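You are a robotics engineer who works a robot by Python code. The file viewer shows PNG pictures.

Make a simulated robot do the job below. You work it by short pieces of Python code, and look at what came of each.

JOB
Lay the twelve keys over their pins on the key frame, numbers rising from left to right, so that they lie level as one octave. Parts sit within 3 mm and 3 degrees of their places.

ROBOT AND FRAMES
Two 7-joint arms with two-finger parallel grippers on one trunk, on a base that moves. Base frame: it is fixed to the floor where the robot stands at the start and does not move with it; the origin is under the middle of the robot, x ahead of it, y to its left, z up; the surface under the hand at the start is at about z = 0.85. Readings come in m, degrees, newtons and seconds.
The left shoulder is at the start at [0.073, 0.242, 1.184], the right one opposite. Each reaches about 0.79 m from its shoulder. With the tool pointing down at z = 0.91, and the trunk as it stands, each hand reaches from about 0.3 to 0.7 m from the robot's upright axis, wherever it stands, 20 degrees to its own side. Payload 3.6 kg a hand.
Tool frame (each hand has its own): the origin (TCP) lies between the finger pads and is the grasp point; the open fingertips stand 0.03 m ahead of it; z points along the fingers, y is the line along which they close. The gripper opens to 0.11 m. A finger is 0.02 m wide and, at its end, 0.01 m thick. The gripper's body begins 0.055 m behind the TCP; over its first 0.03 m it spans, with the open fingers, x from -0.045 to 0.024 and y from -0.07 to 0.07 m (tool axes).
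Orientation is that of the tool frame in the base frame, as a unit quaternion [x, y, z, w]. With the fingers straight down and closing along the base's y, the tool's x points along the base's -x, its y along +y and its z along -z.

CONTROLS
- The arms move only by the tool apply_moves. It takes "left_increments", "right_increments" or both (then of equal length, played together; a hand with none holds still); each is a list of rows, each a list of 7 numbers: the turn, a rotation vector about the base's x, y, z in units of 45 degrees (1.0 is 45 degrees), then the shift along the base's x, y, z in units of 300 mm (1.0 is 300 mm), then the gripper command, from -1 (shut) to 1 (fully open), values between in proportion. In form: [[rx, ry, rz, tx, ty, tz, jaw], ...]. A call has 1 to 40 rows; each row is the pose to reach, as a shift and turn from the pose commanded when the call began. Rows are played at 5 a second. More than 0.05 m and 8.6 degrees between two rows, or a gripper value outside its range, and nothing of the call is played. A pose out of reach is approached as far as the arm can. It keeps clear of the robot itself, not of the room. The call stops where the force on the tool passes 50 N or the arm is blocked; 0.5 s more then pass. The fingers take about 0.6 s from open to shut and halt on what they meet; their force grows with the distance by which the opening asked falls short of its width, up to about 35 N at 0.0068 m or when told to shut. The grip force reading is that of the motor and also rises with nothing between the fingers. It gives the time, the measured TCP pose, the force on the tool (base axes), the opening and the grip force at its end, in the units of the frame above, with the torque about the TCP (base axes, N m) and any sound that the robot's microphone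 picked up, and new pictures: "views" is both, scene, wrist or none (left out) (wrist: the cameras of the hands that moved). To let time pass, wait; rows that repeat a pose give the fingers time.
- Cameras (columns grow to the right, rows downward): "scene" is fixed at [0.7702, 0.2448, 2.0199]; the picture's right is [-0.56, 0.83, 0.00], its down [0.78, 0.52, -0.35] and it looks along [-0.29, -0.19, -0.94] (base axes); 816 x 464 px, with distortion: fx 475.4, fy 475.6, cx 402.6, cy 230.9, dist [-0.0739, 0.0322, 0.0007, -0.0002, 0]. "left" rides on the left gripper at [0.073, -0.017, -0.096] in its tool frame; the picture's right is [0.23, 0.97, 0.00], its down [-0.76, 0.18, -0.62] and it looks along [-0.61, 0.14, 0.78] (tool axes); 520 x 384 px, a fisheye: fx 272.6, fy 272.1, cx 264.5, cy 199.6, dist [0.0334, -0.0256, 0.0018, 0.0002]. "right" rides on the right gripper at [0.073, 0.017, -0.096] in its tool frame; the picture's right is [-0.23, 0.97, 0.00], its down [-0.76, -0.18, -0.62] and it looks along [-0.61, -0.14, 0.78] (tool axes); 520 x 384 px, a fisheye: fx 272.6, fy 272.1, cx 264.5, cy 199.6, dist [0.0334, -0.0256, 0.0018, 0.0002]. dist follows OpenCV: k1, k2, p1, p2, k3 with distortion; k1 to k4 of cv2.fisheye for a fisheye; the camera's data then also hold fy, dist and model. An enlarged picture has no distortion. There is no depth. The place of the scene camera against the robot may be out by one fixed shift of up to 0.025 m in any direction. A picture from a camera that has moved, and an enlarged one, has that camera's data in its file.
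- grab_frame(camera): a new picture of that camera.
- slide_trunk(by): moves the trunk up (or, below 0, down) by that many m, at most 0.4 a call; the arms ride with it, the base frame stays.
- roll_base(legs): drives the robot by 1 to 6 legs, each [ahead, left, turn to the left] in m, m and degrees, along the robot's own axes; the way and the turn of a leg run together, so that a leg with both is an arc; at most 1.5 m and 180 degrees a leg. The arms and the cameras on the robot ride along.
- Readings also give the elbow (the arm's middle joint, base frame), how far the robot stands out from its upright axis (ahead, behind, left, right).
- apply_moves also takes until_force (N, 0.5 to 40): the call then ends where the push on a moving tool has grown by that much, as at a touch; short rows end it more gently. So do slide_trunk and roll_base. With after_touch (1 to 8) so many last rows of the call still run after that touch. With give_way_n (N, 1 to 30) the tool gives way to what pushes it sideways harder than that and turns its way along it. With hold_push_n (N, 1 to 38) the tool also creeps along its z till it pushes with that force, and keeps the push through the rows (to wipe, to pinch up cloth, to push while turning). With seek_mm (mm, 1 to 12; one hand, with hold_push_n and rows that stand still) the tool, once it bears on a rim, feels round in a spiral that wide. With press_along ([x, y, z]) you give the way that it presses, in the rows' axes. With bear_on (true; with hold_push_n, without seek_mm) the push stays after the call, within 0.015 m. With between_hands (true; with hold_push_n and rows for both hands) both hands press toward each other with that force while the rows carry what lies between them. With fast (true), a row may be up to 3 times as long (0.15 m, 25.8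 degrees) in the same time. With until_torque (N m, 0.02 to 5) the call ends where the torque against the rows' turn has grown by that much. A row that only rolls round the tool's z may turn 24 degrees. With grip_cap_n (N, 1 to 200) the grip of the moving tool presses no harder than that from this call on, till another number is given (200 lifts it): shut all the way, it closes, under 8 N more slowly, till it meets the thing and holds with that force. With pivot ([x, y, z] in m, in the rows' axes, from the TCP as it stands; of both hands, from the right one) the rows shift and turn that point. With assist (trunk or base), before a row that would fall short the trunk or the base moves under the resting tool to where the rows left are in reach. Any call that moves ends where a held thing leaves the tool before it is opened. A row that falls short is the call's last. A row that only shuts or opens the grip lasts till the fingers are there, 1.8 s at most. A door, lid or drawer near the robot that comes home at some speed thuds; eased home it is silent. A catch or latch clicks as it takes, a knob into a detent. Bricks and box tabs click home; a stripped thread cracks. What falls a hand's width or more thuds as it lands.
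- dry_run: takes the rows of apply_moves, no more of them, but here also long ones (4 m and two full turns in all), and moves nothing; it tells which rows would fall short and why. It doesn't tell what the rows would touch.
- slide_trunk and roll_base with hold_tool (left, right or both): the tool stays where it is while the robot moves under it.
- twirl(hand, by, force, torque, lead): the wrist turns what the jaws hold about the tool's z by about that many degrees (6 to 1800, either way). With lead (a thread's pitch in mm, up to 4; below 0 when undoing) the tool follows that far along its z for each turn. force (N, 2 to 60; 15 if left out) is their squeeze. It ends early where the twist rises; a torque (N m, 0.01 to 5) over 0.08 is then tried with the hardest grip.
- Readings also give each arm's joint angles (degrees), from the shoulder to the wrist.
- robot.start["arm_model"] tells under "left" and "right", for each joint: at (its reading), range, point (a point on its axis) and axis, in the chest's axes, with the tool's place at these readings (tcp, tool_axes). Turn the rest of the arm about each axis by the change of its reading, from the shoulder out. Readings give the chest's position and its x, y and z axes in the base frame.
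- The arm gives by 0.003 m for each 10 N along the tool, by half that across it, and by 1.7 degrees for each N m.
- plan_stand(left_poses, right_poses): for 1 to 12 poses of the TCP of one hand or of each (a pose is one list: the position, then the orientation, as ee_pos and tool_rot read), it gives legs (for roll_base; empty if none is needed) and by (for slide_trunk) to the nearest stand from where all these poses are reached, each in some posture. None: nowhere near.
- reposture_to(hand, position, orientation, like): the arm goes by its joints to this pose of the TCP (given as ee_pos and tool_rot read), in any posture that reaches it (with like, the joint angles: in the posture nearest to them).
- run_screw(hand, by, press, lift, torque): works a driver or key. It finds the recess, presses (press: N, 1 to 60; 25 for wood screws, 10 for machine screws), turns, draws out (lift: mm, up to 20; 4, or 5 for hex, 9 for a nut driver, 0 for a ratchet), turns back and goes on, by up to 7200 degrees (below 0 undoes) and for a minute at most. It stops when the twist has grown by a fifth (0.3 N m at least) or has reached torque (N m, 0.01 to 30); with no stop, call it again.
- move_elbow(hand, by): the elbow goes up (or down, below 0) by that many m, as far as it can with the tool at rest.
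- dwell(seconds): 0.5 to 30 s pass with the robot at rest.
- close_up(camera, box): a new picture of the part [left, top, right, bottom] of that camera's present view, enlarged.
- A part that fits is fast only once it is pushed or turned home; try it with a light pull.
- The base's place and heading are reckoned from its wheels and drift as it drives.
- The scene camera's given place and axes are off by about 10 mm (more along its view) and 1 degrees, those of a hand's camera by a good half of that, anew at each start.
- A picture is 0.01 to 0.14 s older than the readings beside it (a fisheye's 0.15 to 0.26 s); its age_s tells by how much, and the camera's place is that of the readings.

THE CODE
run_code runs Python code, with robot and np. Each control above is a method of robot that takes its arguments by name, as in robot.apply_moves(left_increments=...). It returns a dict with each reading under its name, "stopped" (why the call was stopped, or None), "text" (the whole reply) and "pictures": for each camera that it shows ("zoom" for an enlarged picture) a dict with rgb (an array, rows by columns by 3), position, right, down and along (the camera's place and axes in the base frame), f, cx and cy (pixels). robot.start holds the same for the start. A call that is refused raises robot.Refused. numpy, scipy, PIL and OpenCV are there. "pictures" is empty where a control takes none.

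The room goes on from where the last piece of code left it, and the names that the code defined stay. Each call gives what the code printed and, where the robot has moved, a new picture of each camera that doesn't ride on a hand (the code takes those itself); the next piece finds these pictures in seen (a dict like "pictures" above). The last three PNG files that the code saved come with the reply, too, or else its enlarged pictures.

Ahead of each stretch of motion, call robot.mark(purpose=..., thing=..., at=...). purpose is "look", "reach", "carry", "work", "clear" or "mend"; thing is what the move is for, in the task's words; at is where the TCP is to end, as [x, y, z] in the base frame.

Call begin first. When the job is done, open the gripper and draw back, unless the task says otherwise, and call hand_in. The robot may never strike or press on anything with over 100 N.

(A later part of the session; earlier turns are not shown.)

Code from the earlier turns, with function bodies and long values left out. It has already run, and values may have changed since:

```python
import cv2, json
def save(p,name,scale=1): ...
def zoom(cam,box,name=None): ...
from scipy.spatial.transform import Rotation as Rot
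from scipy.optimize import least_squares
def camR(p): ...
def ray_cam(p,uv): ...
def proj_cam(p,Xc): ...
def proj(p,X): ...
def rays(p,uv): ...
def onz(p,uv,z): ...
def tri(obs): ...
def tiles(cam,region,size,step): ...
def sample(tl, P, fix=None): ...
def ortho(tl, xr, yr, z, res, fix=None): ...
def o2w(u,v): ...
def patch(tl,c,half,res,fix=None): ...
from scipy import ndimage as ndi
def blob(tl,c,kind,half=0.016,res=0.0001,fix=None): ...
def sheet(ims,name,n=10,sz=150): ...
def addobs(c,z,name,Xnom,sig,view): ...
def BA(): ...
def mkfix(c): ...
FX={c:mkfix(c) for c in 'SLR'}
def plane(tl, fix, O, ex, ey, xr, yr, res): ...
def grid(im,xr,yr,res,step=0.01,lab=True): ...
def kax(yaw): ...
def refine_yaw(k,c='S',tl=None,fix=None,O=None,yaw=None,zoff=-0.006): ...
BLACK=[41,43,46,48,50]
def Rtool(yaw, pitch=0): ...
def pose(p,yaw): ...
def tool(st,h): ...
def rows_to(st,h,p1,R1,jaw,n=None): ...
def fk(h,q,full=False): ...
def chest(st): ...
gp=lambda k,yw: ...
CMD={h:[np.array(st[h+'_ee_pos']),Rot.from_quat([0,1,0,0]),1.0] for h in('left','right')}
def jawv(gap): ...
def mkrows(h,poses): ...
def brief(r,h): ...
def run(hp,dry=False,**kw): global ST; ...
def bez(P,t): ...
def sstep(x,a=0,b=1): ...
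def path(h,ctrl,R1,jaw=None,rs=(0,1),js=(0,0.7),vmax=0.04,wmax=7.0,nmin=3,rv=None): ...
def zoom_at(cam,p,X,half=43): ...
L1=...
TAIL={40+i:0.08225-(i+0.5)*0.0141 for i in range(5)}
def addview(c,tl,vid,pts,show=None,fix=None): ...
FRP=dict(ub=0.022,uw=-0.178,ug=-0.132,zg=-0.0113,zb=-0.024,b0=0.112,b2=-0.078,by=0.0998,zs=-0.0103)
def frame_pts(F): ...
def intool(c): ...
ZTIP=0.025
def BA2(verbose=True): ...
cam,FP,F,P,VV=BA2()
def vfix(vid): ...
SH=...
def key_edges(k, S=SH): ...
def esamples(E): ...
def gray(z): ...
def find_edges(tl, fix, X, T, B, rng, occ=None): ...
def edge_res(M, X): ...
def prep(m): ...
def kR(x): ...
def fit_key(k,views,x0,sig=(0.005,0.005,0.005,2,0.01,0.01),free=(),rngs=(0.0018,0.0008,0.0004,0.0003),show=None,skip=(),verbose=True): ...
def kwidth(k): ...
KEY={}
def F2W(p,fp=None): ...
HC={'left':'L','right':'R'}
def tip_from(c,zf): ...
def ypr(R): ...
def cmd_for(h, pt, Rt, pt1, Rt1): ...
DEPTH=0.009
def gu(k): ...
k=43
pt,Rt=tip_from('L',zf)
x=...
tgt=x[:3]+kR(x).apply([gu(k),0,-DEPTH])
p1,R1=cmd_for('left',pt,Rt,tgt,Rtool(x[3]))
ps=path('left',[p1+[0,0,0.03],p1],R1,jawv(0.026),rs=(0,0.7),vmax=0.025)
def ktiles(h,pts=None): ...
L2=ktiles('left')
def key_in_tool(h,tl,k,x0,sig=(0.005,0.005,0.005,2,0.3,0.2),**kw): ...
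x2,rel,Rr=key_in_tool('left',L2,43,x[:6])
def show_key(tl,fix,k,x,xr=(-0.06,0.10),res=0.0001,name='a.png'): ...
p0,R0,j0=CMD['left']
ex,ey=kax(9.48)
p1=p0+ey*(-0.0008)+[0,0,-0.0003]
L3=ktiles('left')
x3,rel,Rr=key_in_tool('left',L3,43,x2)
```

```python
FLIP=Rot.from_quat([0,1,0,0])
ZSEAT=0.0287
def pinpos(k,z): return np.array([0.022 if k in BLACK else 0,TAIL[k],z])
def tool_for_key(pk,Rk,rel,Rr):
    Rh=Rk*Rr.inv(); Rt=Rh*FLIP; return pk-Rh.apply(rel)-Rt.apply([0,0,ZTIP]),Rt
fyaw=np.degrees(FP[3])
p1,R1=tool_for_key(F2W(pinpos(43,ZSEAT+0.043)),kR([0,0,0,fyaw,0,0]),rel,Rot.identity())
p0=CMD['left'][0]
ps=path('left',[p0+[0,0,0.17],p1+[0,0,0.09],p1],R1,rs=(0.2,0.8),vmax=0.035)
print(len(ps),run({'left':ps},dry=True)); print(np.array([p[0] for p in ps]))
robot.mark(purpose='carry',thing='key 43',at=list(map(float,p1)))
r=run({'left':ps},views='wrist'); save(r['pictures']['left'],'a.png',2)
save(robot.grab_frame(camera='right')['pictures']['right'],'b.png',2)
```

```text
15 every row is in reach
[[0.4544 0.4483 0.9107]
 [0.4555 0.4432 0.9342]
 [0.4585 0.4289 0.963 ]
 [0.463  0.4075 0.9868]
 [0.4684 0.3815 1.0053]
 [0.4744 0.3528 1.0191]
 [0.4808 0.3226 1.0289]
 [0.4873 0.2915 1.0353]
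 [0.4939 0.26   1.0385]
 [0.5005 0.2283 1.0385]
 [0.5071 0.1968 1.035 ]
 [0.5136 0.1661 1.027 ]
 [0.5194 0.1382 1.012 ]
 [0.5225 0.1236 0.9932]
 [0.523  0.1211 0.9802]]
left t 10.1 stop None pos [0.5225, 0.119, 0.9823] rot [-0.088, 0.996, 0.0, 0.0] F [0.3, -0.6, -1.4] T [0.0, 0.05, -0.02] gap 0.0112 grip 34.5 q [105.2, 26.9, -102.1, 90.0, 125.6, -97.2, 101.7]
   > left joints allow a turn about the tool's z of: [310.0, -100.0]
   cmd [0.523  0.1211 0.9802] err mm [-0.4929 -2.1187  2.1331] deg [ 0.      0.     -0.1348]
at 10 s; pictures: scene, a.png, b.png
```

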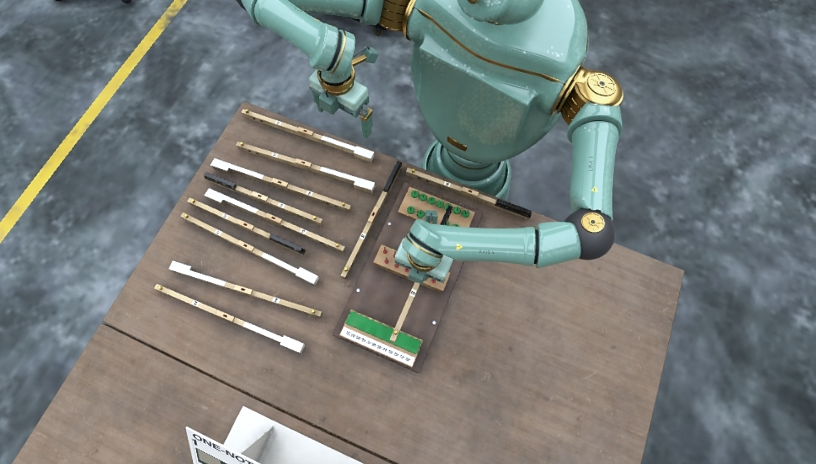

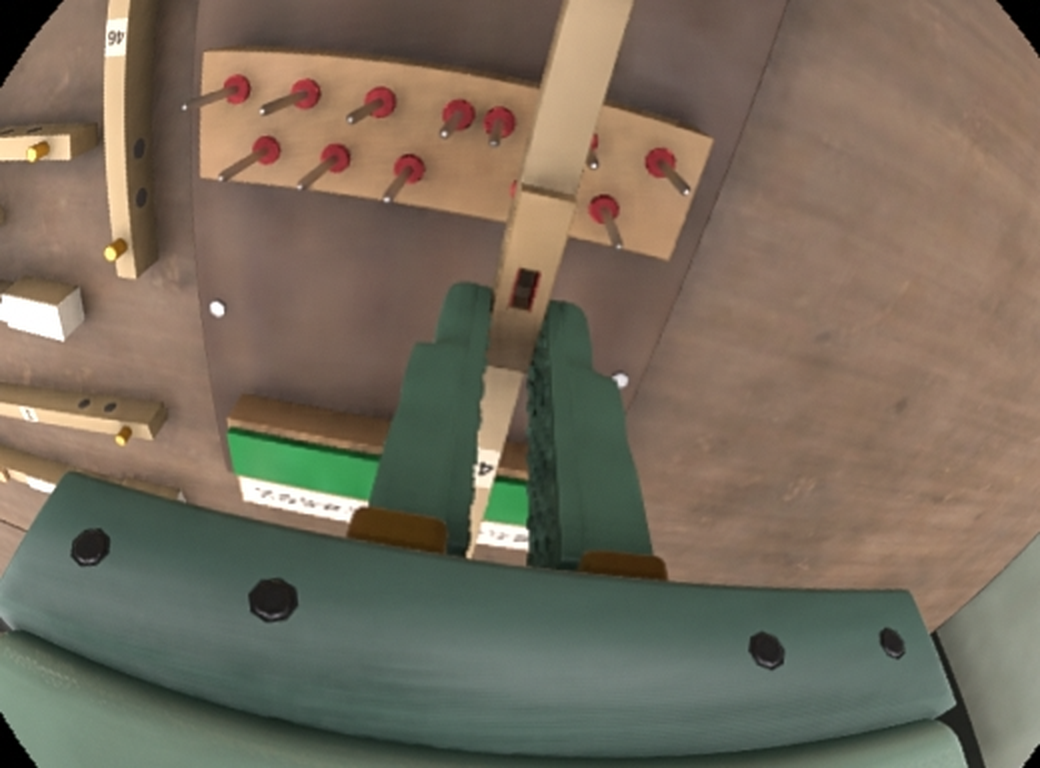

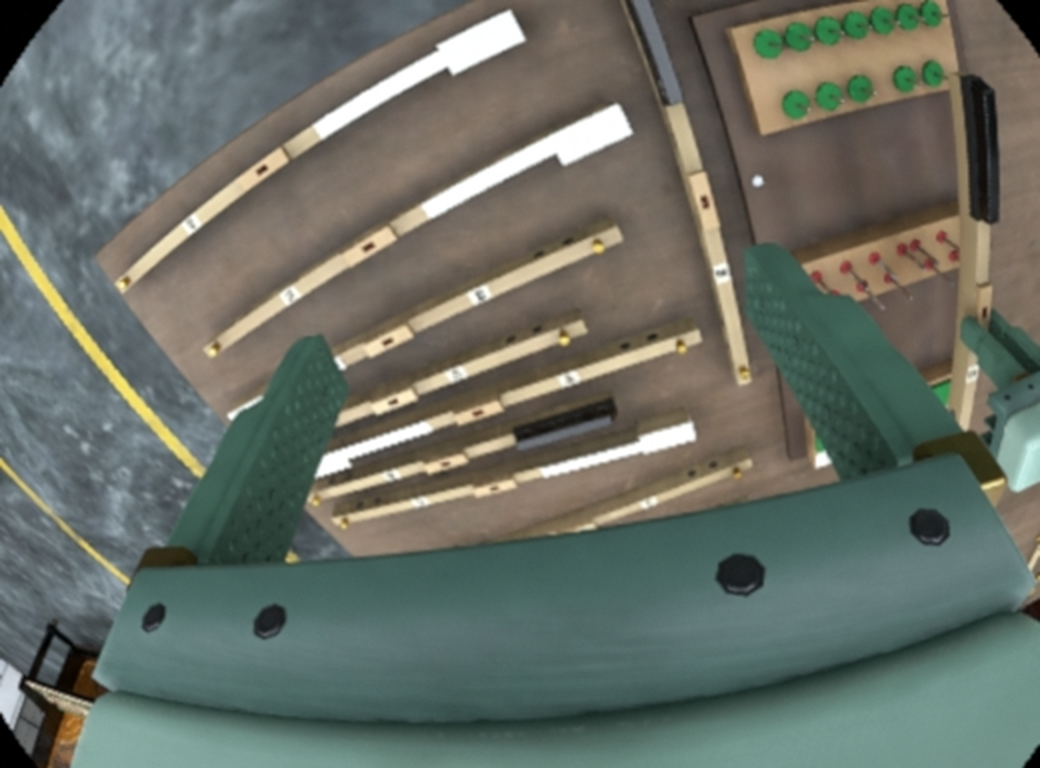

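```python
ZT_B=0.035; ZT_F=0.009
def frame_feats():
    P=frame_pts(FRP)
    for k in range(40,52):
        P['t%d'%k]=P['r%d'%k]*[1,1,0]+[0,0,ZT_B]; P['f%d'%k]=P['g%d'%k]*[1,1,0]+[0,0,ZT_F]
    return P
def best_tile(tl,fix,X):
    b=None
    for z in tl:
        zf=fix(z); Xc=(X-zf['position'])@camR(zf)
        if Xc[2]<=0: continue
        uv=proj_cam(zf,Xc)[0]; H,W=z['rgb'].shape[:2]; m=min(uv[0],W-1-uv[0],uv[1],H-1-uv[1])
        s_=z['f']*(1+0.3*min(m,100)/100)
        if m>12 and (b is None or s_>b[0]): b=(s_,z,zf,uv,Xc)
    return b
def find_tip(tl,fix,X,rng):
    b=best_tile(tl,fix,X)
    if b is None: return None
    _,z,zf,uv,Xc=b; ppm=z['f']/Xc[2]*0.001
    if '_m' not in z: z['_m']=z['rgb'].min(2).astype(np.float32)
    R=int(rng*1000*ppm+3); M=int(3*ppm+3); u0,v0=int(round(uv[0])),int(round(uv[1]))
    w=cv2.getRectSubPix(z['_m'],(2*(R+M)+1,2*(R+M)+1),(u0,v0))
    d=cv2.GaussianBlur(w,(0,0),max(0.6,0.3*ppm))-cv2.GaussianBlur(w,(0,0),max(1.5,0.9*ppm))
    c=d[M:-M,M:-M]; j=np.unravel_index(np.argmax(c),c.shape); a,b_=j[0]+M,j[1]+M
    if c[j]<18 or w[a,b_]<120: return None
    an=np.linspace(0,2*np.pi,12,endpoint=False); ring=ndi.map_coordinates(w,[a+1.25*ppm*np.sin(an),b_+1.25*ppm*np.cos(an)],order=1)
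    if ring.max()>w[a,b_]-25: return None
    ox=0.5*(d[a,b_-1]-d[a,b_+1])/(d[a,b_-1]-2*d[a,b_]+d[a,b_+1]); oy=0.5*(d[a-1,b_]-d[a+1,b_])/(d[a-1,b_]-2*d[a,b_]+d[a+1,b_])
    return ray_cam(z,[u0+b_-R-M+ox,v0+a-R-M+oy])[0]
def find_blob(tl,fix,X,kind):
    b=best_tile(tl,fix,X)
    if b is None: return None
    zf=b[2]; half={'red':0.008,'green':0.0125,'bolt':0.008}[kind]; res=0.0001
    im,P=patch([b[1]],X,half,res,fix); f=im.astype(float); r,g,bl=f[...,0],f[...,1],f[...,2]
    if kind=='red': m=(r>1.9*g)&(r>40)
    elif kind=='green': m=(g>1.5*r)&(g>1.3*bl)
    else:
        n=len(g)//2; m=bl>(np.percentile(bl[n-30:n+30,n-30:n+30],70)+np.percentile(bl,30))/2
    m=ndi.binary_opening(m,iterations=2); lab,n=ndi.label(m); n0=len(m)//2
    if n==0: return None
    cnt=np.bincount(lab[n0-35:n0+35,n0-35:n0+35].ravel(),minlength=n+1); cnt[0]=0
    if cnt.max()==0: return None
    pts=np.argwhere(lab==np.argmax(cnt))[:,::-1].astype(np.float32); h=cv2.convexHull(pts); A=cv2.contourArea(h)*0.01
    if pts.min()<1 or pts.max()>len(m)-2: return None
    if kind=='bolt':
        if not 46<A<66: return None
        M=cv2.moments(h); cc=np.array([M['m10'],M['m01']])/M['m00']
    else:
        lo,hi=(80,125) if kind=='red' else (290,420)
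        if not lo<A<hi: return None
        mk=np.zeros(m.shape,np.uint8); cv2.fillConvexPoly(mk,h.astype(np.int32),1)
        cs=max(cv2.findContours(mk,cv2.RETR_EXTERNAL,cv2.CHAIN_APPROX_NONE)[0],key=len)[:,0]
        near=ndi.binary_dilation(lab==np.argmax(cnt),iterations=3); cs=cs[near[cs[:,1],cs[:,0]]]
        cc=np.array(cv2.fitEllipse(cs)[0])
    d=(np.array([P[0,0,0]-cc[1]*res,P[0,0,1]-cc[0]*res,X[2]])-zf['position'])@camR(zf); return d/np.linalg.norm(d)
def posefix(C,Rc):
    def fix(z):
        q=dict(z); q['position']=C; q['right'],q['down'],q['along']=Rc.T; return q
    return fix
def pnp(tl,fix0,verbose=True,sp=0.003,sr=0.006,rngs=(0.004,0.0015,0.001),skip=()):
    z0=fix0(tl[0]); C0=z0['position']; R0_=camR(z0); x=np.zeros(6); PF={n:F2W(p) for n,p in frame_feats().items() if n not in skip}
    cur=lambda x:(C0+x[:3],Rot.from_rotvec(x[3:]).as_matrix()@R0_)
    for rng in rngs:
        fix=posefix(*cur(x)); ob=[]
        for n,X in PF.items():
            d=find_tip(tl,fix,X,rng) if n[0] in 'tf' else find_blob(tl,fix,X,{'r':'red','g':'green','b':'bolt'}[n[0]])
            if d is not None: ob.append((n,X,d,{'t':0.00012,'f':0.00012,'b':0.00008}.get(n[0],0.00018)))
        Xs=np.array([o[1] for o in ob]); D=np.array([o[2] for o in ob]); sg=np.array([o[3] for o in ob])
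        def err(x):
            C,Rc=cur(x); v=Xs-C; dw=D@Rc.T; return v-dw*(v*dw).sum(1,keepdims=True)
        s=least_squares(lambda x:np.r_[(err(x)/sg[:,None]).ravel(),x[:3]/sp,x[3:]/sr],x,x_scale=1e-3,loss='cauchy',f_scale=6 if rng>0.002 else 2); x=s.x
    e=np.linalg.norm(err(x),axis=1)*1000; sd=np.sqrt(np.diag(np.linalg.inv(s.jac.T@s.jac)))
    if verbose: print('pnp shift',(x[:3]*1000).round(2),np.degrees(x[3:]).round(2),'sd',(sd[:3]*1000).round(2),np.degrees(sd[3:]).round(2),' '.join('%s:%.2f'%(o[0],a) for o,a in zip(ob,e)))
    return posefix(*cur(x)),ob
def cover(h,p,pts,sz=(86,64),mx=14):
    # fewest zoom boxes that hold the given world points
    W,H=(816,464) if h=='scene' else (520,384); uv=proj(p,pts); ok=(uv[:,0]>2)&(uv[:,0]<W-2)&(uv[:,1]>-6)&(uv[:,1]<H-2); uv=uv[ok]; out=[]
    hx,hy=sz[0]/2,sz[1]/2; rx,ry=hx-7,hy-(5 if h=='scene' else 0)
    while len(uv) and len(out)<mx:
        cs=[(a+dx,b+dy) for a,b in uv for dx in(-rx*0.95,-rx/2,0,rx/2,rx*0.95) for dy in(-ry*0.95,-ry/2,0,ry/2,ry*0.95)]
        ins=[(abs(uv[:,0]-a)<=rx)&(abs(uv[:,1]-b)<=ry) for a,b in cs]; k=ins[int(np.argmax([i.sum() for i in ins]))]
        a,b=(uv[k].min(0)+uv[k].max(0))/2; a=np.clip(a,hx,W-hx); b=np.clip(b,hy,H-hy)
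        out.append(zoom(h,[round(a-hx),round(b-hy),round(a+hx),round(b+hy)])); uv=uv[~k]
    return out
def W2F(p): return Rot.from_euler('z',-FP[3]).apply(np.array(p)-FP[:3])
def report(k,x):
    R=kR(x); pin=pinpos(k,0); fpin=frame_pts(FRP)['g%d'%k]
    hole=W2F(x[:3]+R.apply([0,0,-0.028])); top=W2F(x[:3]); fm=W2F(x[:3]+R.apply([fpin[0]-pin[0],fpin[1]-pin[1],-0.028]))
    print('   KEY',k,'hole-pin',((hole-pin)[:2]*1000).round(2),'top-pin',((top-pin)[:2]*1000).round(2),'front-pin',((fm-fpin)[:2]*1000).round(2),'above seat %.2f front %.2f'%((top[2]-ZSEAT)*1000,(fm[2]-ZSEAT+0.028)*1000),'ypr',(x[3:6]-[np.degrees(FP[3]),0,0]).round(2))
PFW={n:F2W(p) for n,p in frame_feats().items()}
pl=FX['L'](r['pictures']['left'])
L4=ktiles('left')+cover('left',pl,[PFW[n] for n in PFW if n[0] in 'trb'])
print(len(L4)); fxL,ob=pnp(L4,FX['L'])
pt,Rt=tip_from('L',fxL(L4[0])); x0=np.r_[pt+(Rt*FLIP.inv()).apply(rel),ypr(Rt)]
x4=fit_key(43,[(L4,fxL)],x0,sig=(0.003,0.003,0.003,2,1,0.2)); report(43,x4)
kp=[x4[:3]+kR(x4).apply([u,0,-0.006]) for u in np.arange(-0.17,0.18,0.02)]
ps_=FX['S'](robot.grab_frame(camera='scene')['pictures']['scene']); S4=cover('scene',ps_,kp+list(PFW.values()),sz=(136,76))
fxS,_=pnp(S4,FX['S'],sp=0.0005,sr=0.0005)
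pr=FX['R'](robot.grab_frame(camera='right')['pictures']['right']); R4=cover('right',pr,kp+list(PFW.values()))
fxR,_=pnp(R4,FX['R'])
for vs in ([(L4,fxL),(S4,fxS)],[(L4,fxL),(R4,fxR)],[(L4,fxL),(R4,fxR),(S4,fxS)]):
    x5=fit_key(43,vs,x4,sig=(0.003,0.003,0.003,2,1,1)); report(43,x5)
print(ypr(Rt))
ims=[]
for tl,fx,yy in ((R4,fxR,-0.006),(L4,fxL,-0.006)):
    xr=(-0.2,0.2);yr=(-0.06,0.02); R=kR(x5)
    ims.append(grid(plane(tl,fx,x5[:3]+R.apply([0,yy,0]),R.apply([1,0,0]),R.apply([0,0,1]),xr,yr,0.00026),xr,yr,0.00026))
save(np.vstack(ims),'a.png')
```

```text
11
pnp shift [ 0.71 -0.12  4.98] [-0.08  0.1  -0.04] sd [0.16 0.22 0.14] [0.07 0.06 0.03] r40:0.09 r41:0.12 r44:0.06 r45:0.06 r46:0.06 r47:0.07 r48:0.11 r49:0.09 r50:0.10 b1:0.05 t40:0.05 t41:0.10 t42:0.12 t44:0.17 t45:0.10 t46:0.04 t47:0.03 t48:0.06 t49:0.02 t50:0.06 t51:0.02
43 pos [0.5066 0.1177 0.9709] ypr [9.85 0.59 0.24] sd [0.03 0.02 0.08] [0.01 0.05 0.11] {}
     {'be': (11, -0.1), 'bs': (20, 0.4), 'lab': (5, -0.5), 'se': (6, 0.8), 'ss': (10, -1.8), 'tf': (17, -0.2), 'tr': (15, 0.1)} mad 0.47
   KEY 43 hole-pin [-0.6  -0.39] top-pin [-0.89 -0.5 ] front-pin [-0.59  0.64] above seat 49.44 front 47.86 ypr [-0.38  0.59  0.24]
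pnp shift [ 0.13  0.06 -0.09] [-0.01  0.01 -0.  ] sd [0.35 0.36 0.28] [0.02 0.02 0.01] g40:0.14 r41:0.30 g42:0.11 g45:0.08 r46:0.47 g47:0.07 r48:0.47 g48:0.15 g49:0.07 r50:0.08 g50:0.12 r51:0.04 g51:0.07 b0:0.11 b1:0.09 b3:0.05 f40:0.05 f41:0.08 f42:0.07 f44:0.04 f45:0.07 f47:0.06 f48:0.03 t49:0.07 f49:0.10 t50:0.07 f50:0.03 t51:0.10 f51:0.06
pnp shift [-0.11 -0.64 -0.72] [ 0.05 -0.1   0.03] sd [0.36 0.33 0.32] [0.06 0.05 0.03] r41:0.06 g41:0.16 r42:0.05 g43:0.16 r44:0.04 g44:1.60 r45:0.05 g45:0.09 g46:0.12 r47:0.02 g47:0.08 g48:0.10 r49:0.05 g49:0.08 g50:0.23 r51:0.71 g51:0.07 b3:0.06 t40:0.21 f40:0.07 f42:0.05 t43:0.07 f43:0.05 t44:0.07 f44:0.07 t45:0.05 f45:0.12 t46:0.04 f46:0.08 t47:0.07 f47:0.10 t48:0.04 f48:0.05 t49:0.03 f49:0.05 f50:0.06 f51:0.03
43 pos [0.5067 0.1177 0.9709] ypr [ 9.77  0.67 -0.16] sd [0.03 0.02 0.08] [0.01 0.05 0.13] {}
     {'be': (11, -0.1), 'bs': (21, 0.6), 'lab': (15, -0.4), 'rear': (5, 1.5), 'se': (9, 1.2), 'ss': (12, -1.5), 'tf': (17, -0.2), 'tr': (82, -0.0)} mad 0.41
   KEY 43 hole-pin [-0.53 -0.6 ] top-pin [-0.86 -0.52] front-pin [-0.51  0.66] above seat 49.37 front 47.58 ypr [-0.47  0.67 -0.16]
43 pos [0.5064 0.1175 0.9717] ypr [9.81 0.61 0.34] sd [0.01 0.01 0.03] [0.01 0.02 0.11] {}
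     {'be': (12, -0.3), 'bs': (35, -0.0), 'lab': (10, -0.0), 'se': (12, 0.3), 'ss': (20, -0.6), 'tf': (37, -0.0), 'tr': (62, 0.1)} mad 0.34
   KEY 43 hole-pin [-0.81 -0.44] top-pin [-1.11 -0.6 ] front-pin [-0.8  0.7] above seat 50.20 front 48.56 ypr [-0.42  0.61  0.34]
43 pos [0.5064 0.1175 0.9717] ypr [9.79 0.63 0.27] sd [0.01 0.01 0.02] [0.01 0.02 0.11] {}
     {'be': (12, -0.3), 'bs': (38, -0.0), 'lab': (10, -0.0), 'rear': (5, 2.5), 'se': (15, 0.1), 'ss': (21, -0.4), 'tf': (37, 0.0), 'tr': (128, -0.0)} mad 0.27
   KEY 43 hole-pin [-0.81 -0.48] top-pin [-1.11 -0.61] front-pin [-0.79  0.71] above seat 50.21 front 48.52 ypr [-0.44  0.63  0.27]
[10.1463  0.1865  0.0196]
at 10 s; pictures: a.png
```

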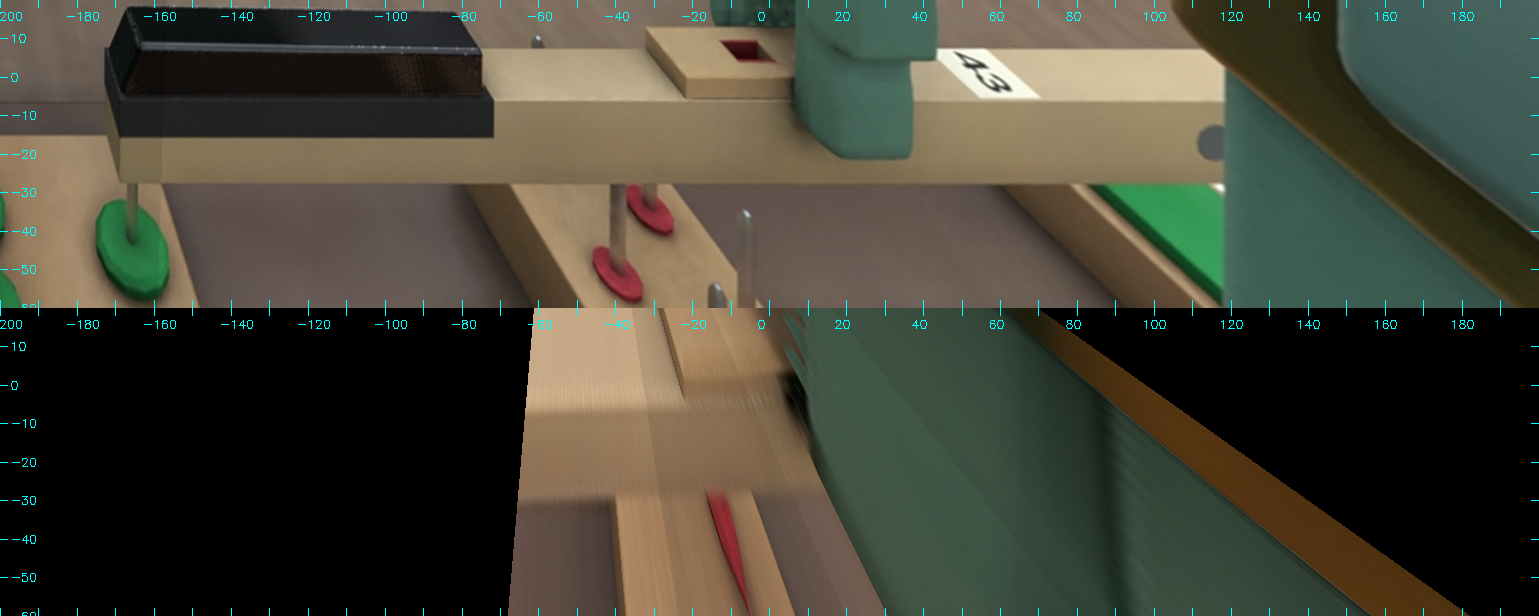

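```python
print(r['pictures']['left']['position'],L4[0]['position'],pt,r['chest position'],r['trunk travel left (down, up)'],r['robot x, y, heading'])
def cmd_key(h,x,pk,ypr1):
    # command that takes the key from measured pose x to slot position pk, angles ypr1
    p0,R0,_=CMD[h]; dR=kR(np.r_[0,0,0,ypr1])*kR(x).inv()
    off=R0.apply([0,0,ZTIP])+(R0*FLIP.inv()).apply(REL[h])   # TCP -> slot
    return p0+off+(pk-x[:3])-dR.apply(off),dR*R0
REL={'left':rel}
def slot_for(k,above,ypr1):
    # slot position that puts the bottom hole on the pin's axis
    return F2W(pinpos(k,ZSEAT-0.028+above))+kR(np.r_[0,0,0,ypr1]).apply([0,0,0.028])
fyaw=np.degrees(FP[3]); a=[fyaw,0.5,0.15]
p1,R1=cmd_key('left',x5,slot_for(43,0.0385,a),a); print(p1-CMD['left'][0],ypr(R1)-ypr(CMD['left'][1]))
ps=path('left',[p1],R1,vmax=0.008)
r=run({'left':ps},views='wrist')
def measure(h,k,r,x0=None,others=(),verbose=False,sig=(0.003,0.003,0.003,2,1,0.3)):
    c=HC[h]; pl=FX[c](r['pictures'][h] if h in r['pictures'] else robot.grab_frame(camera=h)['pictures'][h])
    tl=ktiles(h)+cover(h,pl,[PFW[n] for n in PFW if n[0] in 'trbf'],mx=9)
    fx,ob=pnp(tl,FX[c],sp=0.004,rngs=(0.005,0.002,0.001),verbose=True)
    pt,Rt=tip_from(c,fx(tl[0])); Rh=Rt*FLIP.inv(); e=(Rh*RELR[h]).as_euler('ZYX',degrees=True)*[1,-1,1]
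    x=fit_key(k,[(tl,fx)],np.r_[pt+Rh.apply(REL[h]),e],sig=sig,verbose=verbose); report(k,x); vs=[(tl,fx)]
    kp=[x[:3]+kR(x).apply([u,0,-0.006]) for u in np.arange(-0.19,0.2,0.02)]
    for o in others:
        oc={'scene':'S','left':'L','right':'R'}[o]; po=FX[oc](robot.grab_frame(camera=o)['pictures'][o])
        t2=cover(o,po,kp+list(PFW.values()),sz=(136,76) if o=='scene' else (86,64),mx=8)
        f2,_=pnp(t2,FX[oc],verbose=verbose,**(dict(sp=0.0005,sr=0.0005) if o=='scene' else {})); vs.append((t2,f2))
    if others: x=fit_key(k,vs,x,sig=sig,verbose=verbose); report(k,x)
    rel=Rh.inv().apply(x[:3]-pt); Rr=Rh.inv()*kR(x)
    print('   tip',pt,'tip-cmd',((pt-CMD[h][0]-CMD[h][1].apply([0,0,ZTIP]))*1000).round(2),(ypr(Rt)-ypr(CMD[h][1])).round(2),'in hand',(rel*1000).round(2),(Rr.as_euler('ZYX',degrees=True)*[1,-1,1]).round(2))
    REL[h]=rel; RELR[h]=Rr
    return x,vs
RELR={'left':Rr}
x6,vs=measure('left',43,r,others=('right','scene'))
```

```text
[0.4546 0.0914 1.0781] [0.4546 0.0914 1.0781] [0.5222 0.1204 0.9617] [0.0529, -0.0011, 1.1885] [-0.3, 0.463] [-0.0035, 0.0003, 0.3]
[ 0.0008  0.0008 -0.0117] [ 0.4407 -0.1309 -0.1233]
left t 11.1 stop None pos [0.5236, 0.1212, 0.9699] rot [-0.093, 0.996, 0.0, 0.0] F [-0.8, -0.8, -1.6] T [0.01, 0.04, 0.02] gap 0.0112 grip 35.4 q [103.8, 27.0, -102.4, 89.7, 124.0, -96.0, 101.5]
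   > left joints allow a turn about the tool's z of: [300.0, -100.0]
   cmd [0.5238 0.122  0.9684] err mm [-0.1613 -0.7593  1.4824] deg [ 0.1455 -0.1058 -0.0052]
pnp shift [ 2.13 -1.   -0.06] [-0.07 -0.01 -0.02] sd [0.14 0.19 0.12] [0.07 0.05 0.03] r40:0.13 r41:0.15 r44:0.07 r45:0.06 r46:0.05 r47:0.07 r48:0.07 r49:0.09 r50:0.08 r51:0.08 b1:0.04 t40:0.01 t41:0.08 t42:0.14 t44:0.11 t45:0.08 t46:0.03 t47:0.02 t48:0.05 t49:0.03 t50:0.07 t51:0.05
   KEY 43 hole-pin [ 0.49 -0.56] top-pin [ 0.21 -0.65] front-pin [ 0.5  -0.86] above seat 33.05 front 31.49 ypr [0.11 0.58 0.19]
   KEY 43 hole-pin [ 0.16 -0.27] top-pin [ 0.04 -0.69] front-pin [ 0.16 -1.04] above seat 33.58 front 32.90 ypr [0.29 0.25 0.85]
   tip [0.5233 0.1206 0.9453] tip-cmd [-0.44 -1.28  1.87] [-0.06  0.3   0.  ] in hand [-15.94  -0.06   9.84] [-0.1   0.08  0.97]
at 11 s; pictures: scene, 245_zoom.png, 246_zoom.png, 247_zoom.png
```

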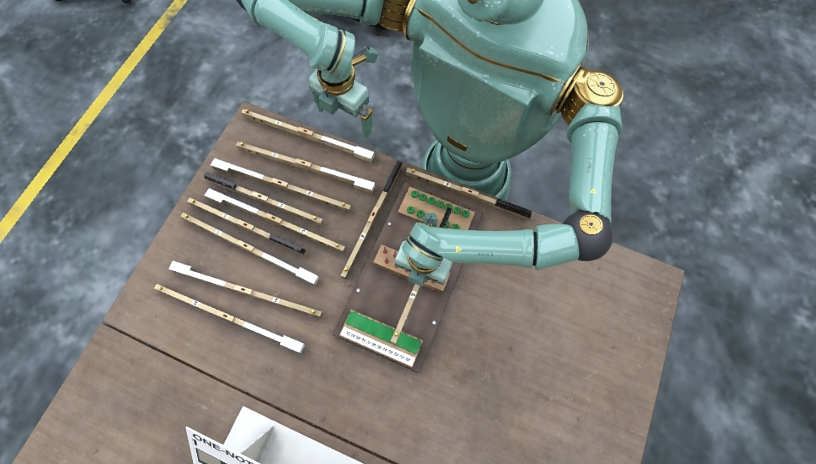

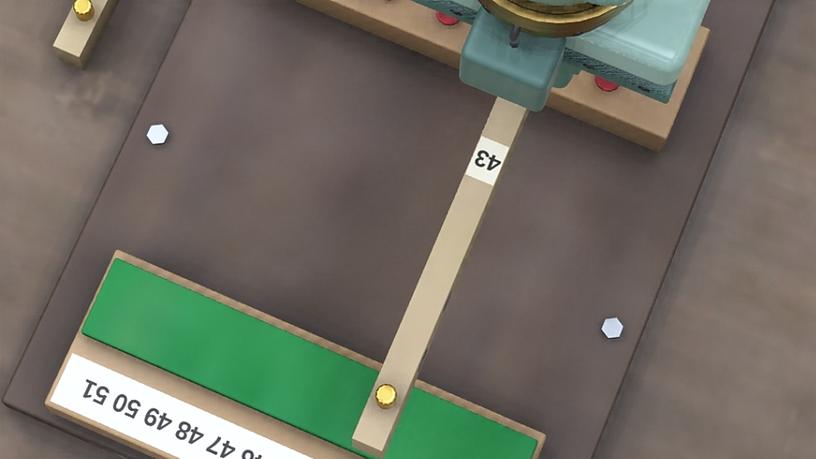

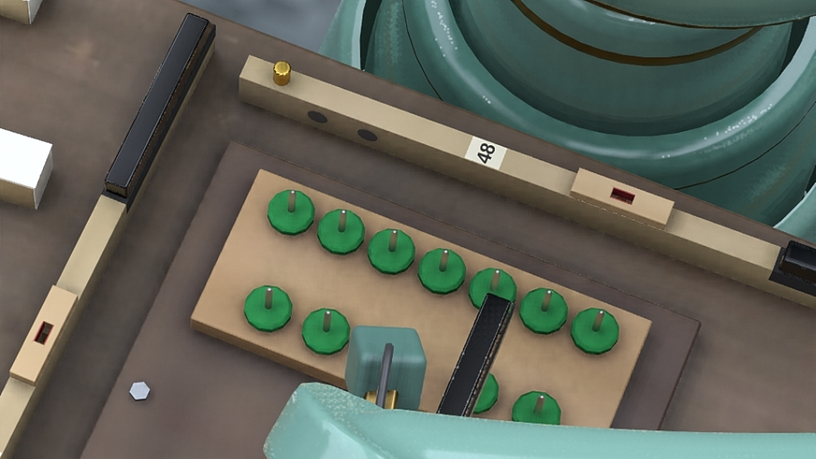

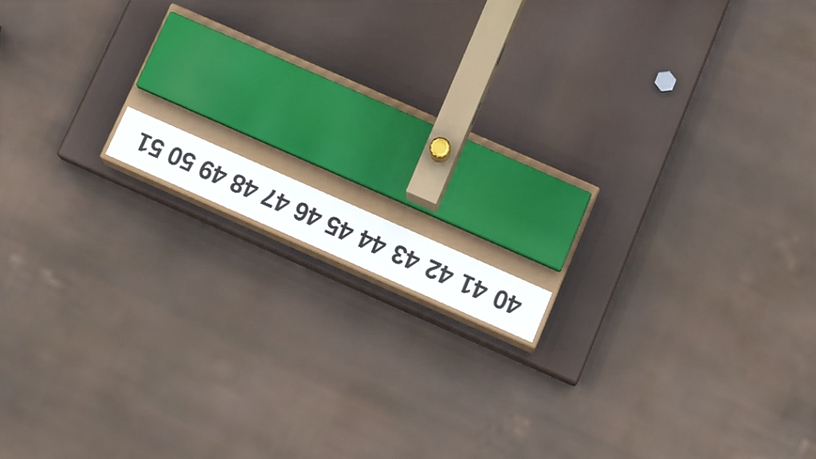

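```python
r=robot.dwell(seconds=0.5); brief(r,'left')
x6,vs=measure('left',43,r,others=('right','scene'),verbose=True)
save(np.zeros((8,8,3),np.uint8),'z.png')
```

```text
left t 11.6 stop None pos [0.5236, 0.1212, 0.97] rot [-0.093, 0.996, 0.0, 0.0] F [-0.4, 0.5, -1.5] T [0.02, 0.02, -0.01] gap 0.0112 grip 35.6 q [103.8, 27.0, -102.4, 89.7, 124.0, -96.0, 101.5]
pnp shift [ 1.7  -0.45 -1.2 ] [-0.07 -0.02 -0.03] sd [0.14 0.18 0.12] [0.06 0.05 0.03] r40:0.13 r41:0.14 r44:0.07 r45:0.09 r46:0.09 r47:0.08 r48:0.07 r49:0.07 r50:0.06 r51:0.07 b1:0.04 t40:0.01 t41:0.07 t42:0.14 t44:0.12 t45:0.06 t46:0.03 t47:0.02 t48:0.05 t49:0.01 t50:0.06 t51:0.05
43 pos [0.5073 0.1183 0.9535] ypr [10.34  0.59  0.24] sd [0.03 0.02 0.08] [0.01 0.05 0.12] {}
     {'be': (11, -0.1), 'bs': (19, 0.5), 'lab': (5, -0.3), 'se': (6, 0.8), 'ss': (10, -1.8), 'tf': (17, -0.1), 'tr': (15, -0.1)} mad 0.36
   KEY 43 hole-pin [0.21 0.15] top-pin [-0.08  0.04] front-pin [ 0.22 -0.13] above seat 32.04 front 30.45 ypr [0.11 0.59 0.24]
pnp shift [ 0.22 -0.03 -0.55] [ 0.01 -0.05  0.03] sd [0.39 0.36 0.34] [0.06 0.05 0.03] r42:0.36 g43:0.20 r44:0.02 r45:0.04 g45:0.12 g46:0.15 r47:0.06 g47:0.10 g48:0.11 r49:0.07 g49:0.07 g50:0.10 g51:0.05 b3:0.07 t40:0.11 f40:0.10 t41:0.23 f42:0.11 f43:0.05 t44:0.03 f44:0.02 t45:0.06 f45:0.03 t46:0.09 f46:0.05 t47:0.01 f47:0.09 t48:0.03 f48:0.00 t49:0.04 f49:0.03 f50:0.06 f51:0.05
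pnp shift [ 0.23  0.06 -0.03] [-0.01  0.01 -0.01] sd [0.35 0.36 0.27] [0.02 0.02 0.01] g40:0.14 g42:0.14 g44:0.07 g45:0.10 g47:0.08 g48:0.14 g49:0.06 r50:0.10 g50:0.12 r51:0.05 g51:0.06 b0:0.09 b1:0.07 b3:0.05 f40:0.04 f41:0.09 f42:0.02 f44:0.05 f45:0.03 f47:0.00 f48:0.03 t49:0.05 f49:0.07 t50:0.05 f50:0.05 t51:0.07 f51:0.05
43 pos [0.5073 0.1183 0.9536] ypr [10.36  0.52  0.34] sd [0.01 0.01 0.03] [0.01 0.02 0.09] {}
     {'be': (17, -0.2), 'bs': (36, 0.5), 'lab': (24, -0.2), 'rear': (5, 0.3), 'se': (15, 0.7), 'ss': (23, -0.8), 'tf': (36, -0.1), 'tr': (121, -0.0)} mad 0.31
   KEY 43 hole-pin [0.16 0.19] top-pin [-0.09  0.03] front-pin [ 0.17 -0.14] above seat 32.09 front 30.69 ypr [0.13 0.52 0.34]
   tip [0.5229 0.1213 0.9443] tip-cmd [-0.83 -0.65  0.85] [-0.07  0.32 -0.  ] in hand [-15.79  -0.04   9.38] [-0.25  0.33  0.47]
at 12 s; pictures: scene, z.png
```

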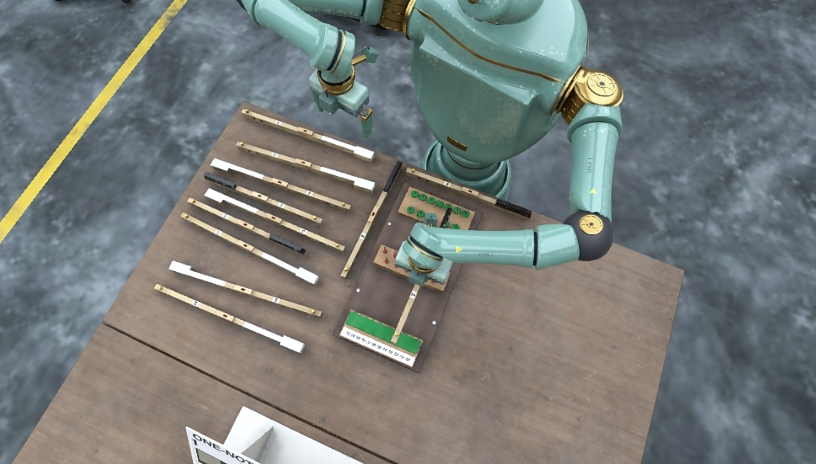

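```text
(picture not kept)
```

```python
a=[fyaw+0.03,0.3,0.3]
p1,R1=cmd_key('left',x6,slot_for(43,0.0008,a),a); print(p1-CMD['left'][0],ypr(R1)-ypr(CMD['left'][1]))
def hold(ps,n=2): return ps+[ps[-1]]*n
ps=hold(path('left',[p1],R1,vmax=0.006,rs=(0,0.5)))
robot.mark(purpose='carry',thing='key 43',at=list(map(float,p1)))
r=run({'left':ps},views='wrist',until_force=4)
x7,vs=measure('left',43,r,others=('right',))
save(zoom_at('right',FX['R'](robot.grab_frame(camera='right')['pictures']['right']),F2W([-0.06,0.033,0.01]),70),'a.png',2)
save(r['pictures']['left'],'b.png',2)
```

```text
[ 0.     -0.0002 -0.0313] [-0.0959 -0.2219 -0.0385]
left t 13.8 stop None pos [0.522, 0.1214, 0.9392] rot [-0.092, 0.996, -0.001, -0.004] F [-0.8, 0.7, 1.1] T [0.02, 0.12, -0.02] gap 0.0112 grip 34.6 q [100.1, 26.4, -102.9, 88.3, 120.1, -93.3, 100.0]
   > left joints allow a turn about the tool's z of: [290.0, -100.0]
   cmd [0.5238 0.1218 0.9371] err mm [-1.8015 -0.3747  2.1317] deg [ 0.0675  0.1286 -0.0241]
pnp shift [ 0.24  0.6  -0.71] [-0.2  -0.11 -0.12] sd [0.11 0.14 0.1 ] [0.06 0.05 0.03] r40:0.13 r41:0.12 r42:0.17 r44:0.08 r45:0.07 r46:0.05 r47:0.06 r48:0.06 r49:0.09 r50:0.08 r51:0.10 b1:0.04 t40:0.04 t41:0.07 t42:0.09 t43:0.14 t44:0.08 t45:0.09 t46:0.05 t47:0.02 t48:0.05 t49:0.02 t50:0.08 t51:0.08
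   KEY 43 hole-pin [ 0.37 -0.19] top-pin [ 0.29 -0.28] front-pin [ 0.37 -0.35] above seat 0.75 front 0.27 ypr [0.06 0.18 0.18]
   KEY 43 hole-pin [ 0.4  -0.15] top-pin [ 0.3  -0.28] front-pin [ 0.4 -0.3] above seat 0.73 front 0.18 ypr [0.05 0.21 0.27]
   tip [0.5232 0.121  0.9128] tip-cmd [-0.42 -0.7   0.7 ] [-0.06  0.21  0.08] in hand [-15.77  -0.03   9.42] [-0.23  0.35  0.35]
at 14 s; pictures: scene, a.png, b.png
```

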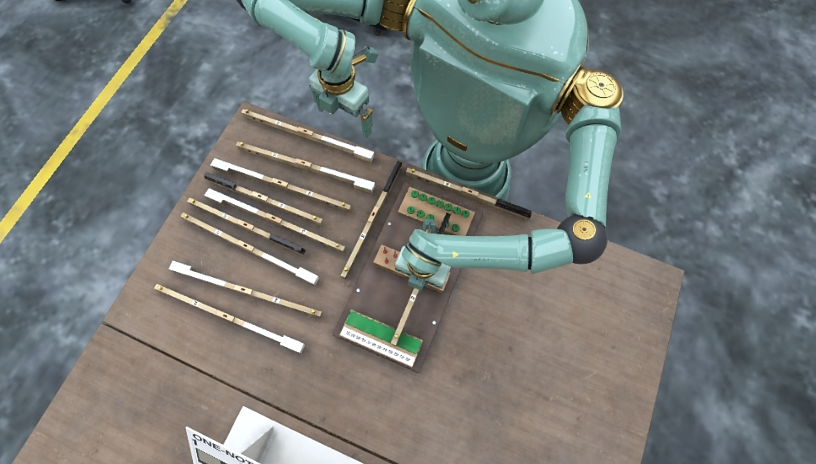

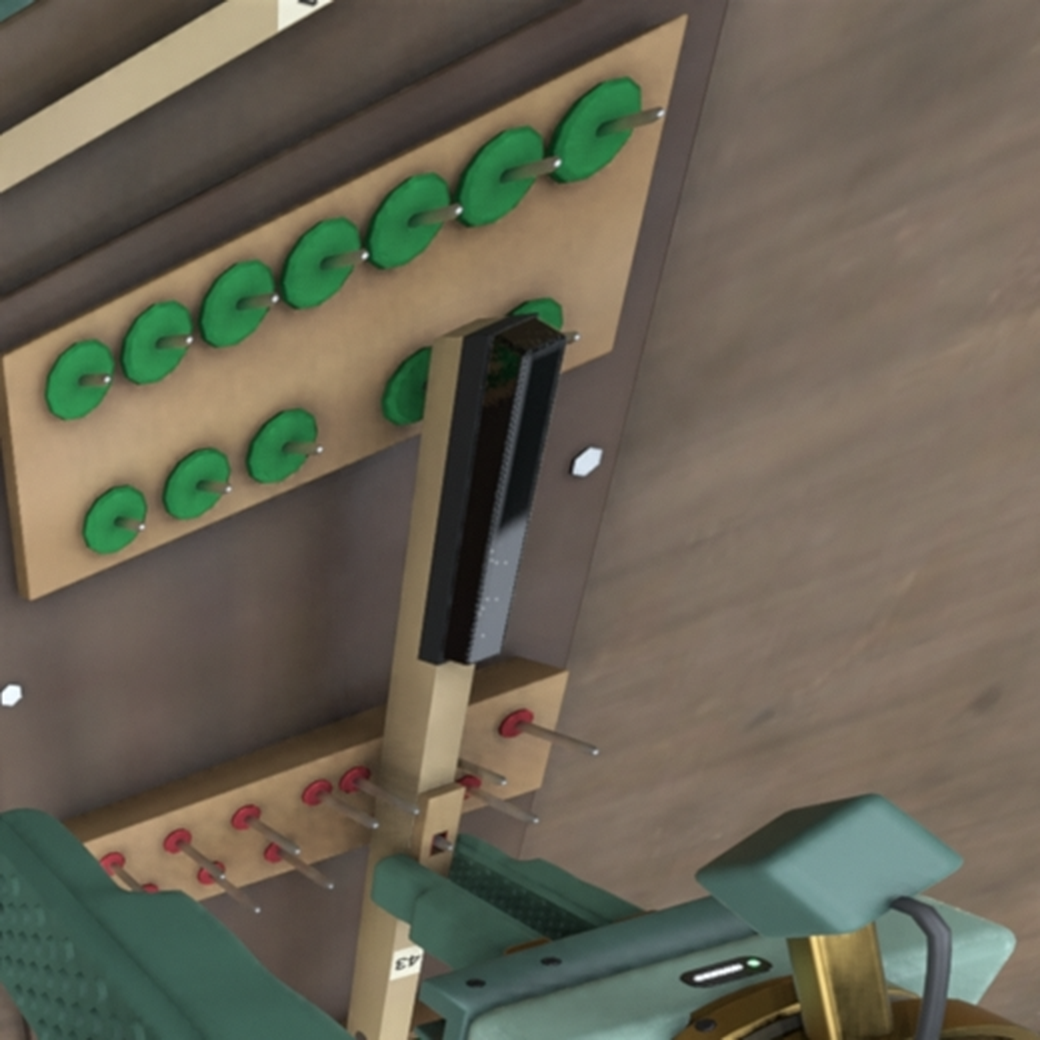

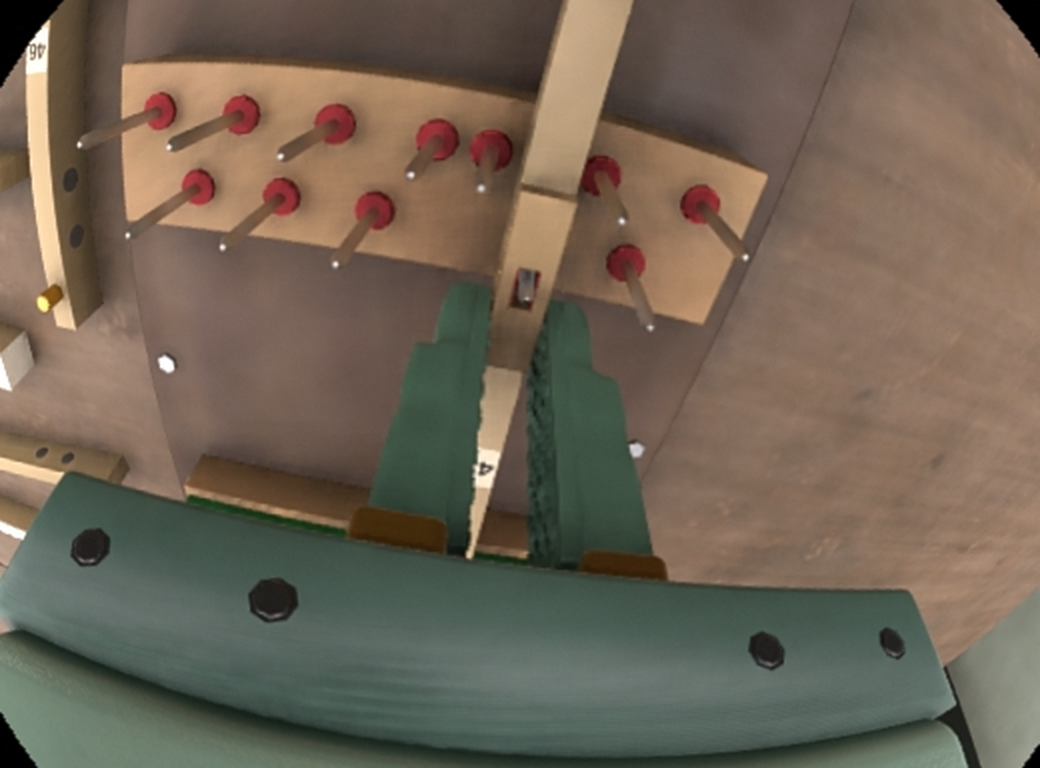

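```python
def release_rows(h,gap=0.0165):
    p0,R0,_=CMD[h]; j=jawv(gap); return [(p0,R0,j),(p0,R0,j),(p0,R0,j)]
p0,R0,_=CMD['left']
ps=release_rows('left')+[(p0+[0,0,z],R0,jawv(g_)) for z,g_ in((0.006,0.0165),(0.02,0.0165),(0.035,0.02),(0.042,0.028))]
robot.mark(purpose='clear',thing='key 43',at=list(map(float,p0+[0,0,0.042])))
r=run({'left':ps})
G48=KEY[48][:3]+kR(KEY[48]).apply([gu(48),0,-DEPTH+ZTIP])
robot.mark(purpose='reach',thing='key 48',at=list(map(float,G48)))
before={h:tool(r,h) for h in CMD}
r=robot.slide_trunk(by=0.06); print(r['text'])
for h in CMD: print(h,np.array(r[h+'_ee_pos'])-before[h][0])
```

```text
left t 15.8 stop None pos [0.5228, 0.1211, 0.9801] rot [-0.092, 0.996, 0.0, -0.002] F [0.3, 1.2, 0.8] T [0.01, 0.0, 0.0] gap 0.0274 grip 0.0 q [105.0, 26.9, -102.2, 89.6, 125.8, -97.2, 101.6]
   > left joints allow a turn about the tool's z of: [310.0, -100.0]
   cmd [0.5238 0.1218 0.9791] err mm [-1.0015 -0.6747  1.0317] deg [ 0.2027 -0.089  -0.0241]
time: 17.1
left_ee_pos: [0.5247, 0.1199, 1.0386]
left_tool_rot: [-0.091, 0.996, 0.0, -0.004]
left_force: [0.4, 0.5, 0.7]
left_ft_torque: [-0.05, -0.02, 0.01]
left_finger_gap: 0.0274
left_grasp_force: 0.1
left_joint angles: [102.1, 25.0, -102.6, 84.2, 126.7, -97.1, 98.1]
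left_elbow: [0.3501, 0.3504, 1.2688]
right_ee_pos: [0.3692, -0.1844, 1.2092]
right_tool_rot: [0.0, 1.0, 0.0, -0.001]
right_force: [0.2, -1.2, -0.7]
right_ft_torque: [0.01, -0.01, 0.02]
right_finger_gap: 0.1099
right_grasp_force: 0.0
right_joint angles: [122.1, 47.2, -90.1, 119.6, -106.0, 120.8, -147.3]
right_elbow: [0.2625, -0.4522, 1.3473]
trunk travel left (down, up): [-0.36, 0.403]
robot x, y, heading: [-0.0035, 0.0003, 0.3]
stands out: [0.58, 0.27, 0.419, 0.513]
chest position: [0.0369, -0.0007, 1.2462]
chest axes: [[0.995, 0.0, -0.0995], [0.0, 1.0, 0.0001], [0.0995, -0.0001, 0.995]]
left [ 0.0019 -0.0012  0.0585]
right [0.002  0.0007 0.0588]
at 17 s; pictures: scene
```

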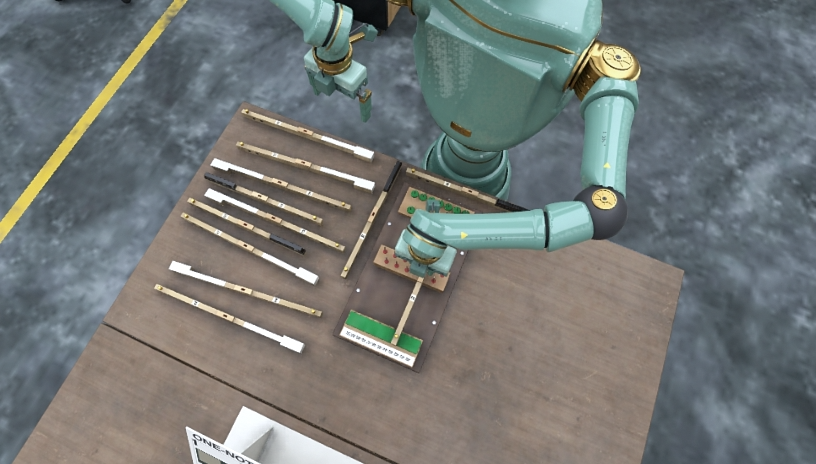

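```python
for h in CMD: CMD[h][0]=CMD[h][0]+[0,0,0.06]
def seat_pose(k): return np.r_[F2W(pinpos(k,ZSEAT)),np.degrees(FP[3]),0,0]
def check(ks,cams=('scene',),verbose=False,sig=(0.002,0.002,0.002,1,1,0.3)):
    kp=[seat_pose(k)[:3]+kR(seat_pose(k)).apply([u,0,-0.006]) for k in ks for u in np.arange(-0.19,0.2,0.02)]; vs=[]
    for o in cams:
        oc={'scene':'S','left':'L','right':'R'}[o]; po=FX[oc](robot.grab_frame(camera=o)['pictures'][o])
        t2=cover(o,po,kp+list(PFW.values()),sz=(136,76) if o=='scene' else (86,64),mx=9)
        f2,_=pnp(t2,FX[oc],verbose=verbose,**(dict(sp=0.0005,sr=0.0005) if o=='scene' else {})); vs.append((t2,f2))
    for k in ks: x=fit_key(k,vs,seat_pose(k),sig=sig,verbose=verbose,rngs=(0.0012,0.0006,0.0004)); report(k,x)
    return vs
vs=check([43],('scene','right'),True)
yw=KEY[48][3]; hov=G48+[0,0,0.05]; p0=CMD['left'][0]
psA=path('left',[hov+[0.03,0,0.085],hov],Rtool(yw),jawv(0.03),rs=(0,0.85))
sv=list(CMD['left']); CMD['left']=[psA[-1][0],psA[-1][1],psA[-1][2]]
psB=path('left',[G48],Rtool(yw)); CMD['left']=sv
print(len(psA),run({'left':psA+psB},dry=True))
save(np.zeros((8,8,3),np.uint8),'z.png')
```

```text
pnp shift [ 0.19  0.03 -0.09] [-0.    0.01 -0.01] sd [0.34 0.35 0.27] [0.02 0.02 0.01] r41:0.08 g42:0.14 g44:0.11 r46:0.14 r48:0.12 g49:0.06 r50:0.12 g50:0.12 r51:0.07 g51:0.07 b0:0.10 b1:0.09 b2:0.17 b3:0.07 f40:0.03 t41:0.20 f42:0.05 f44:0.05 f45:0.04 t46:0.02 f47:0.07 t48:0.04 t49:0.06 f49:0.10 t50:0.04 f50:0.04 t51:0.05 f51:0.02
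pnp shift [-1.15 -0.36  1.44] [ 0.16  0.01 -0.07] sd [0.25 0.22 0.21] [0.03 0.03 0.01] r40:0.04 g40:0.14 g42:0.07 r44:0.11 g44:0.08 r45:0.12 g45:0.09 g46:0.07 r47:0.06 g47:1.16 g48:0.07 r49:0.06 g49:0.05 g50:0.08 g51:0.04 b0:0.05 b2:0.03 b3:0.14 t40:0.04 f40:0.10 t41:0.10 f41:0.05 t42:0.02 f42:0.05 t43:0.08 t44:0.01 f44:0.06 t45:0.12 f45:0.03 t46:0.14 f46:0.03 t47:0.07 f47:0.06 t48:0.11 f48:0.03 t49:0.04 f49:0.04 t50:0.05 f50:0.05 t51:0.04 f51:0.03
43 pos [0.5077 0.1181 0.9221] ypr [10.32  0.08  0.32] sd [0.03 0.04 0.05] [0.02 0.04 0.16] {}
     {'be': (18, 0.0), 'bs': (35, 0.1), 'lab': (20, -0.0), 'rear': (5, 0.0), 'se': (6, 0.1), 'ss': (9, -0.0), 'tf': (20, 0.1), 'tr': (124, -0.0)} mad 0.11
   KEY 43 hole-pin [ 0.25 -0.08] top-pin [ 0.21 -0.24] front-pin [ 0.25 -0.31] above seat 0.62 front 0.40 ypr [0.09 0.08 0.32]
16 every row is in reach
at 17 s; pictures: scene, z.png
```

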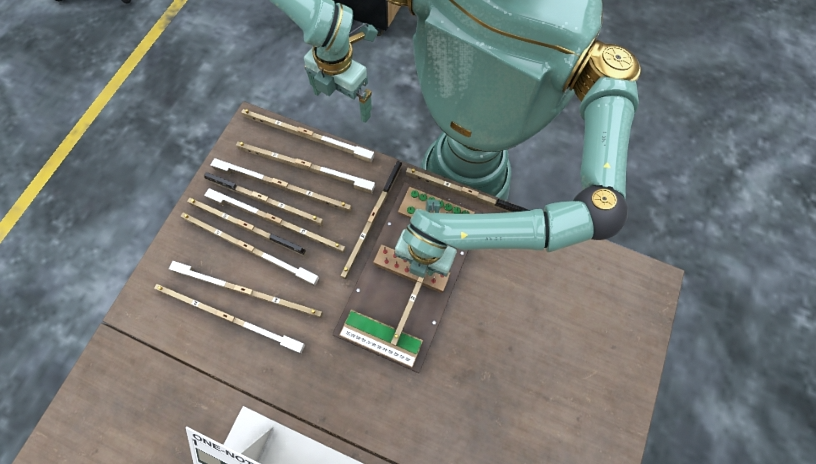

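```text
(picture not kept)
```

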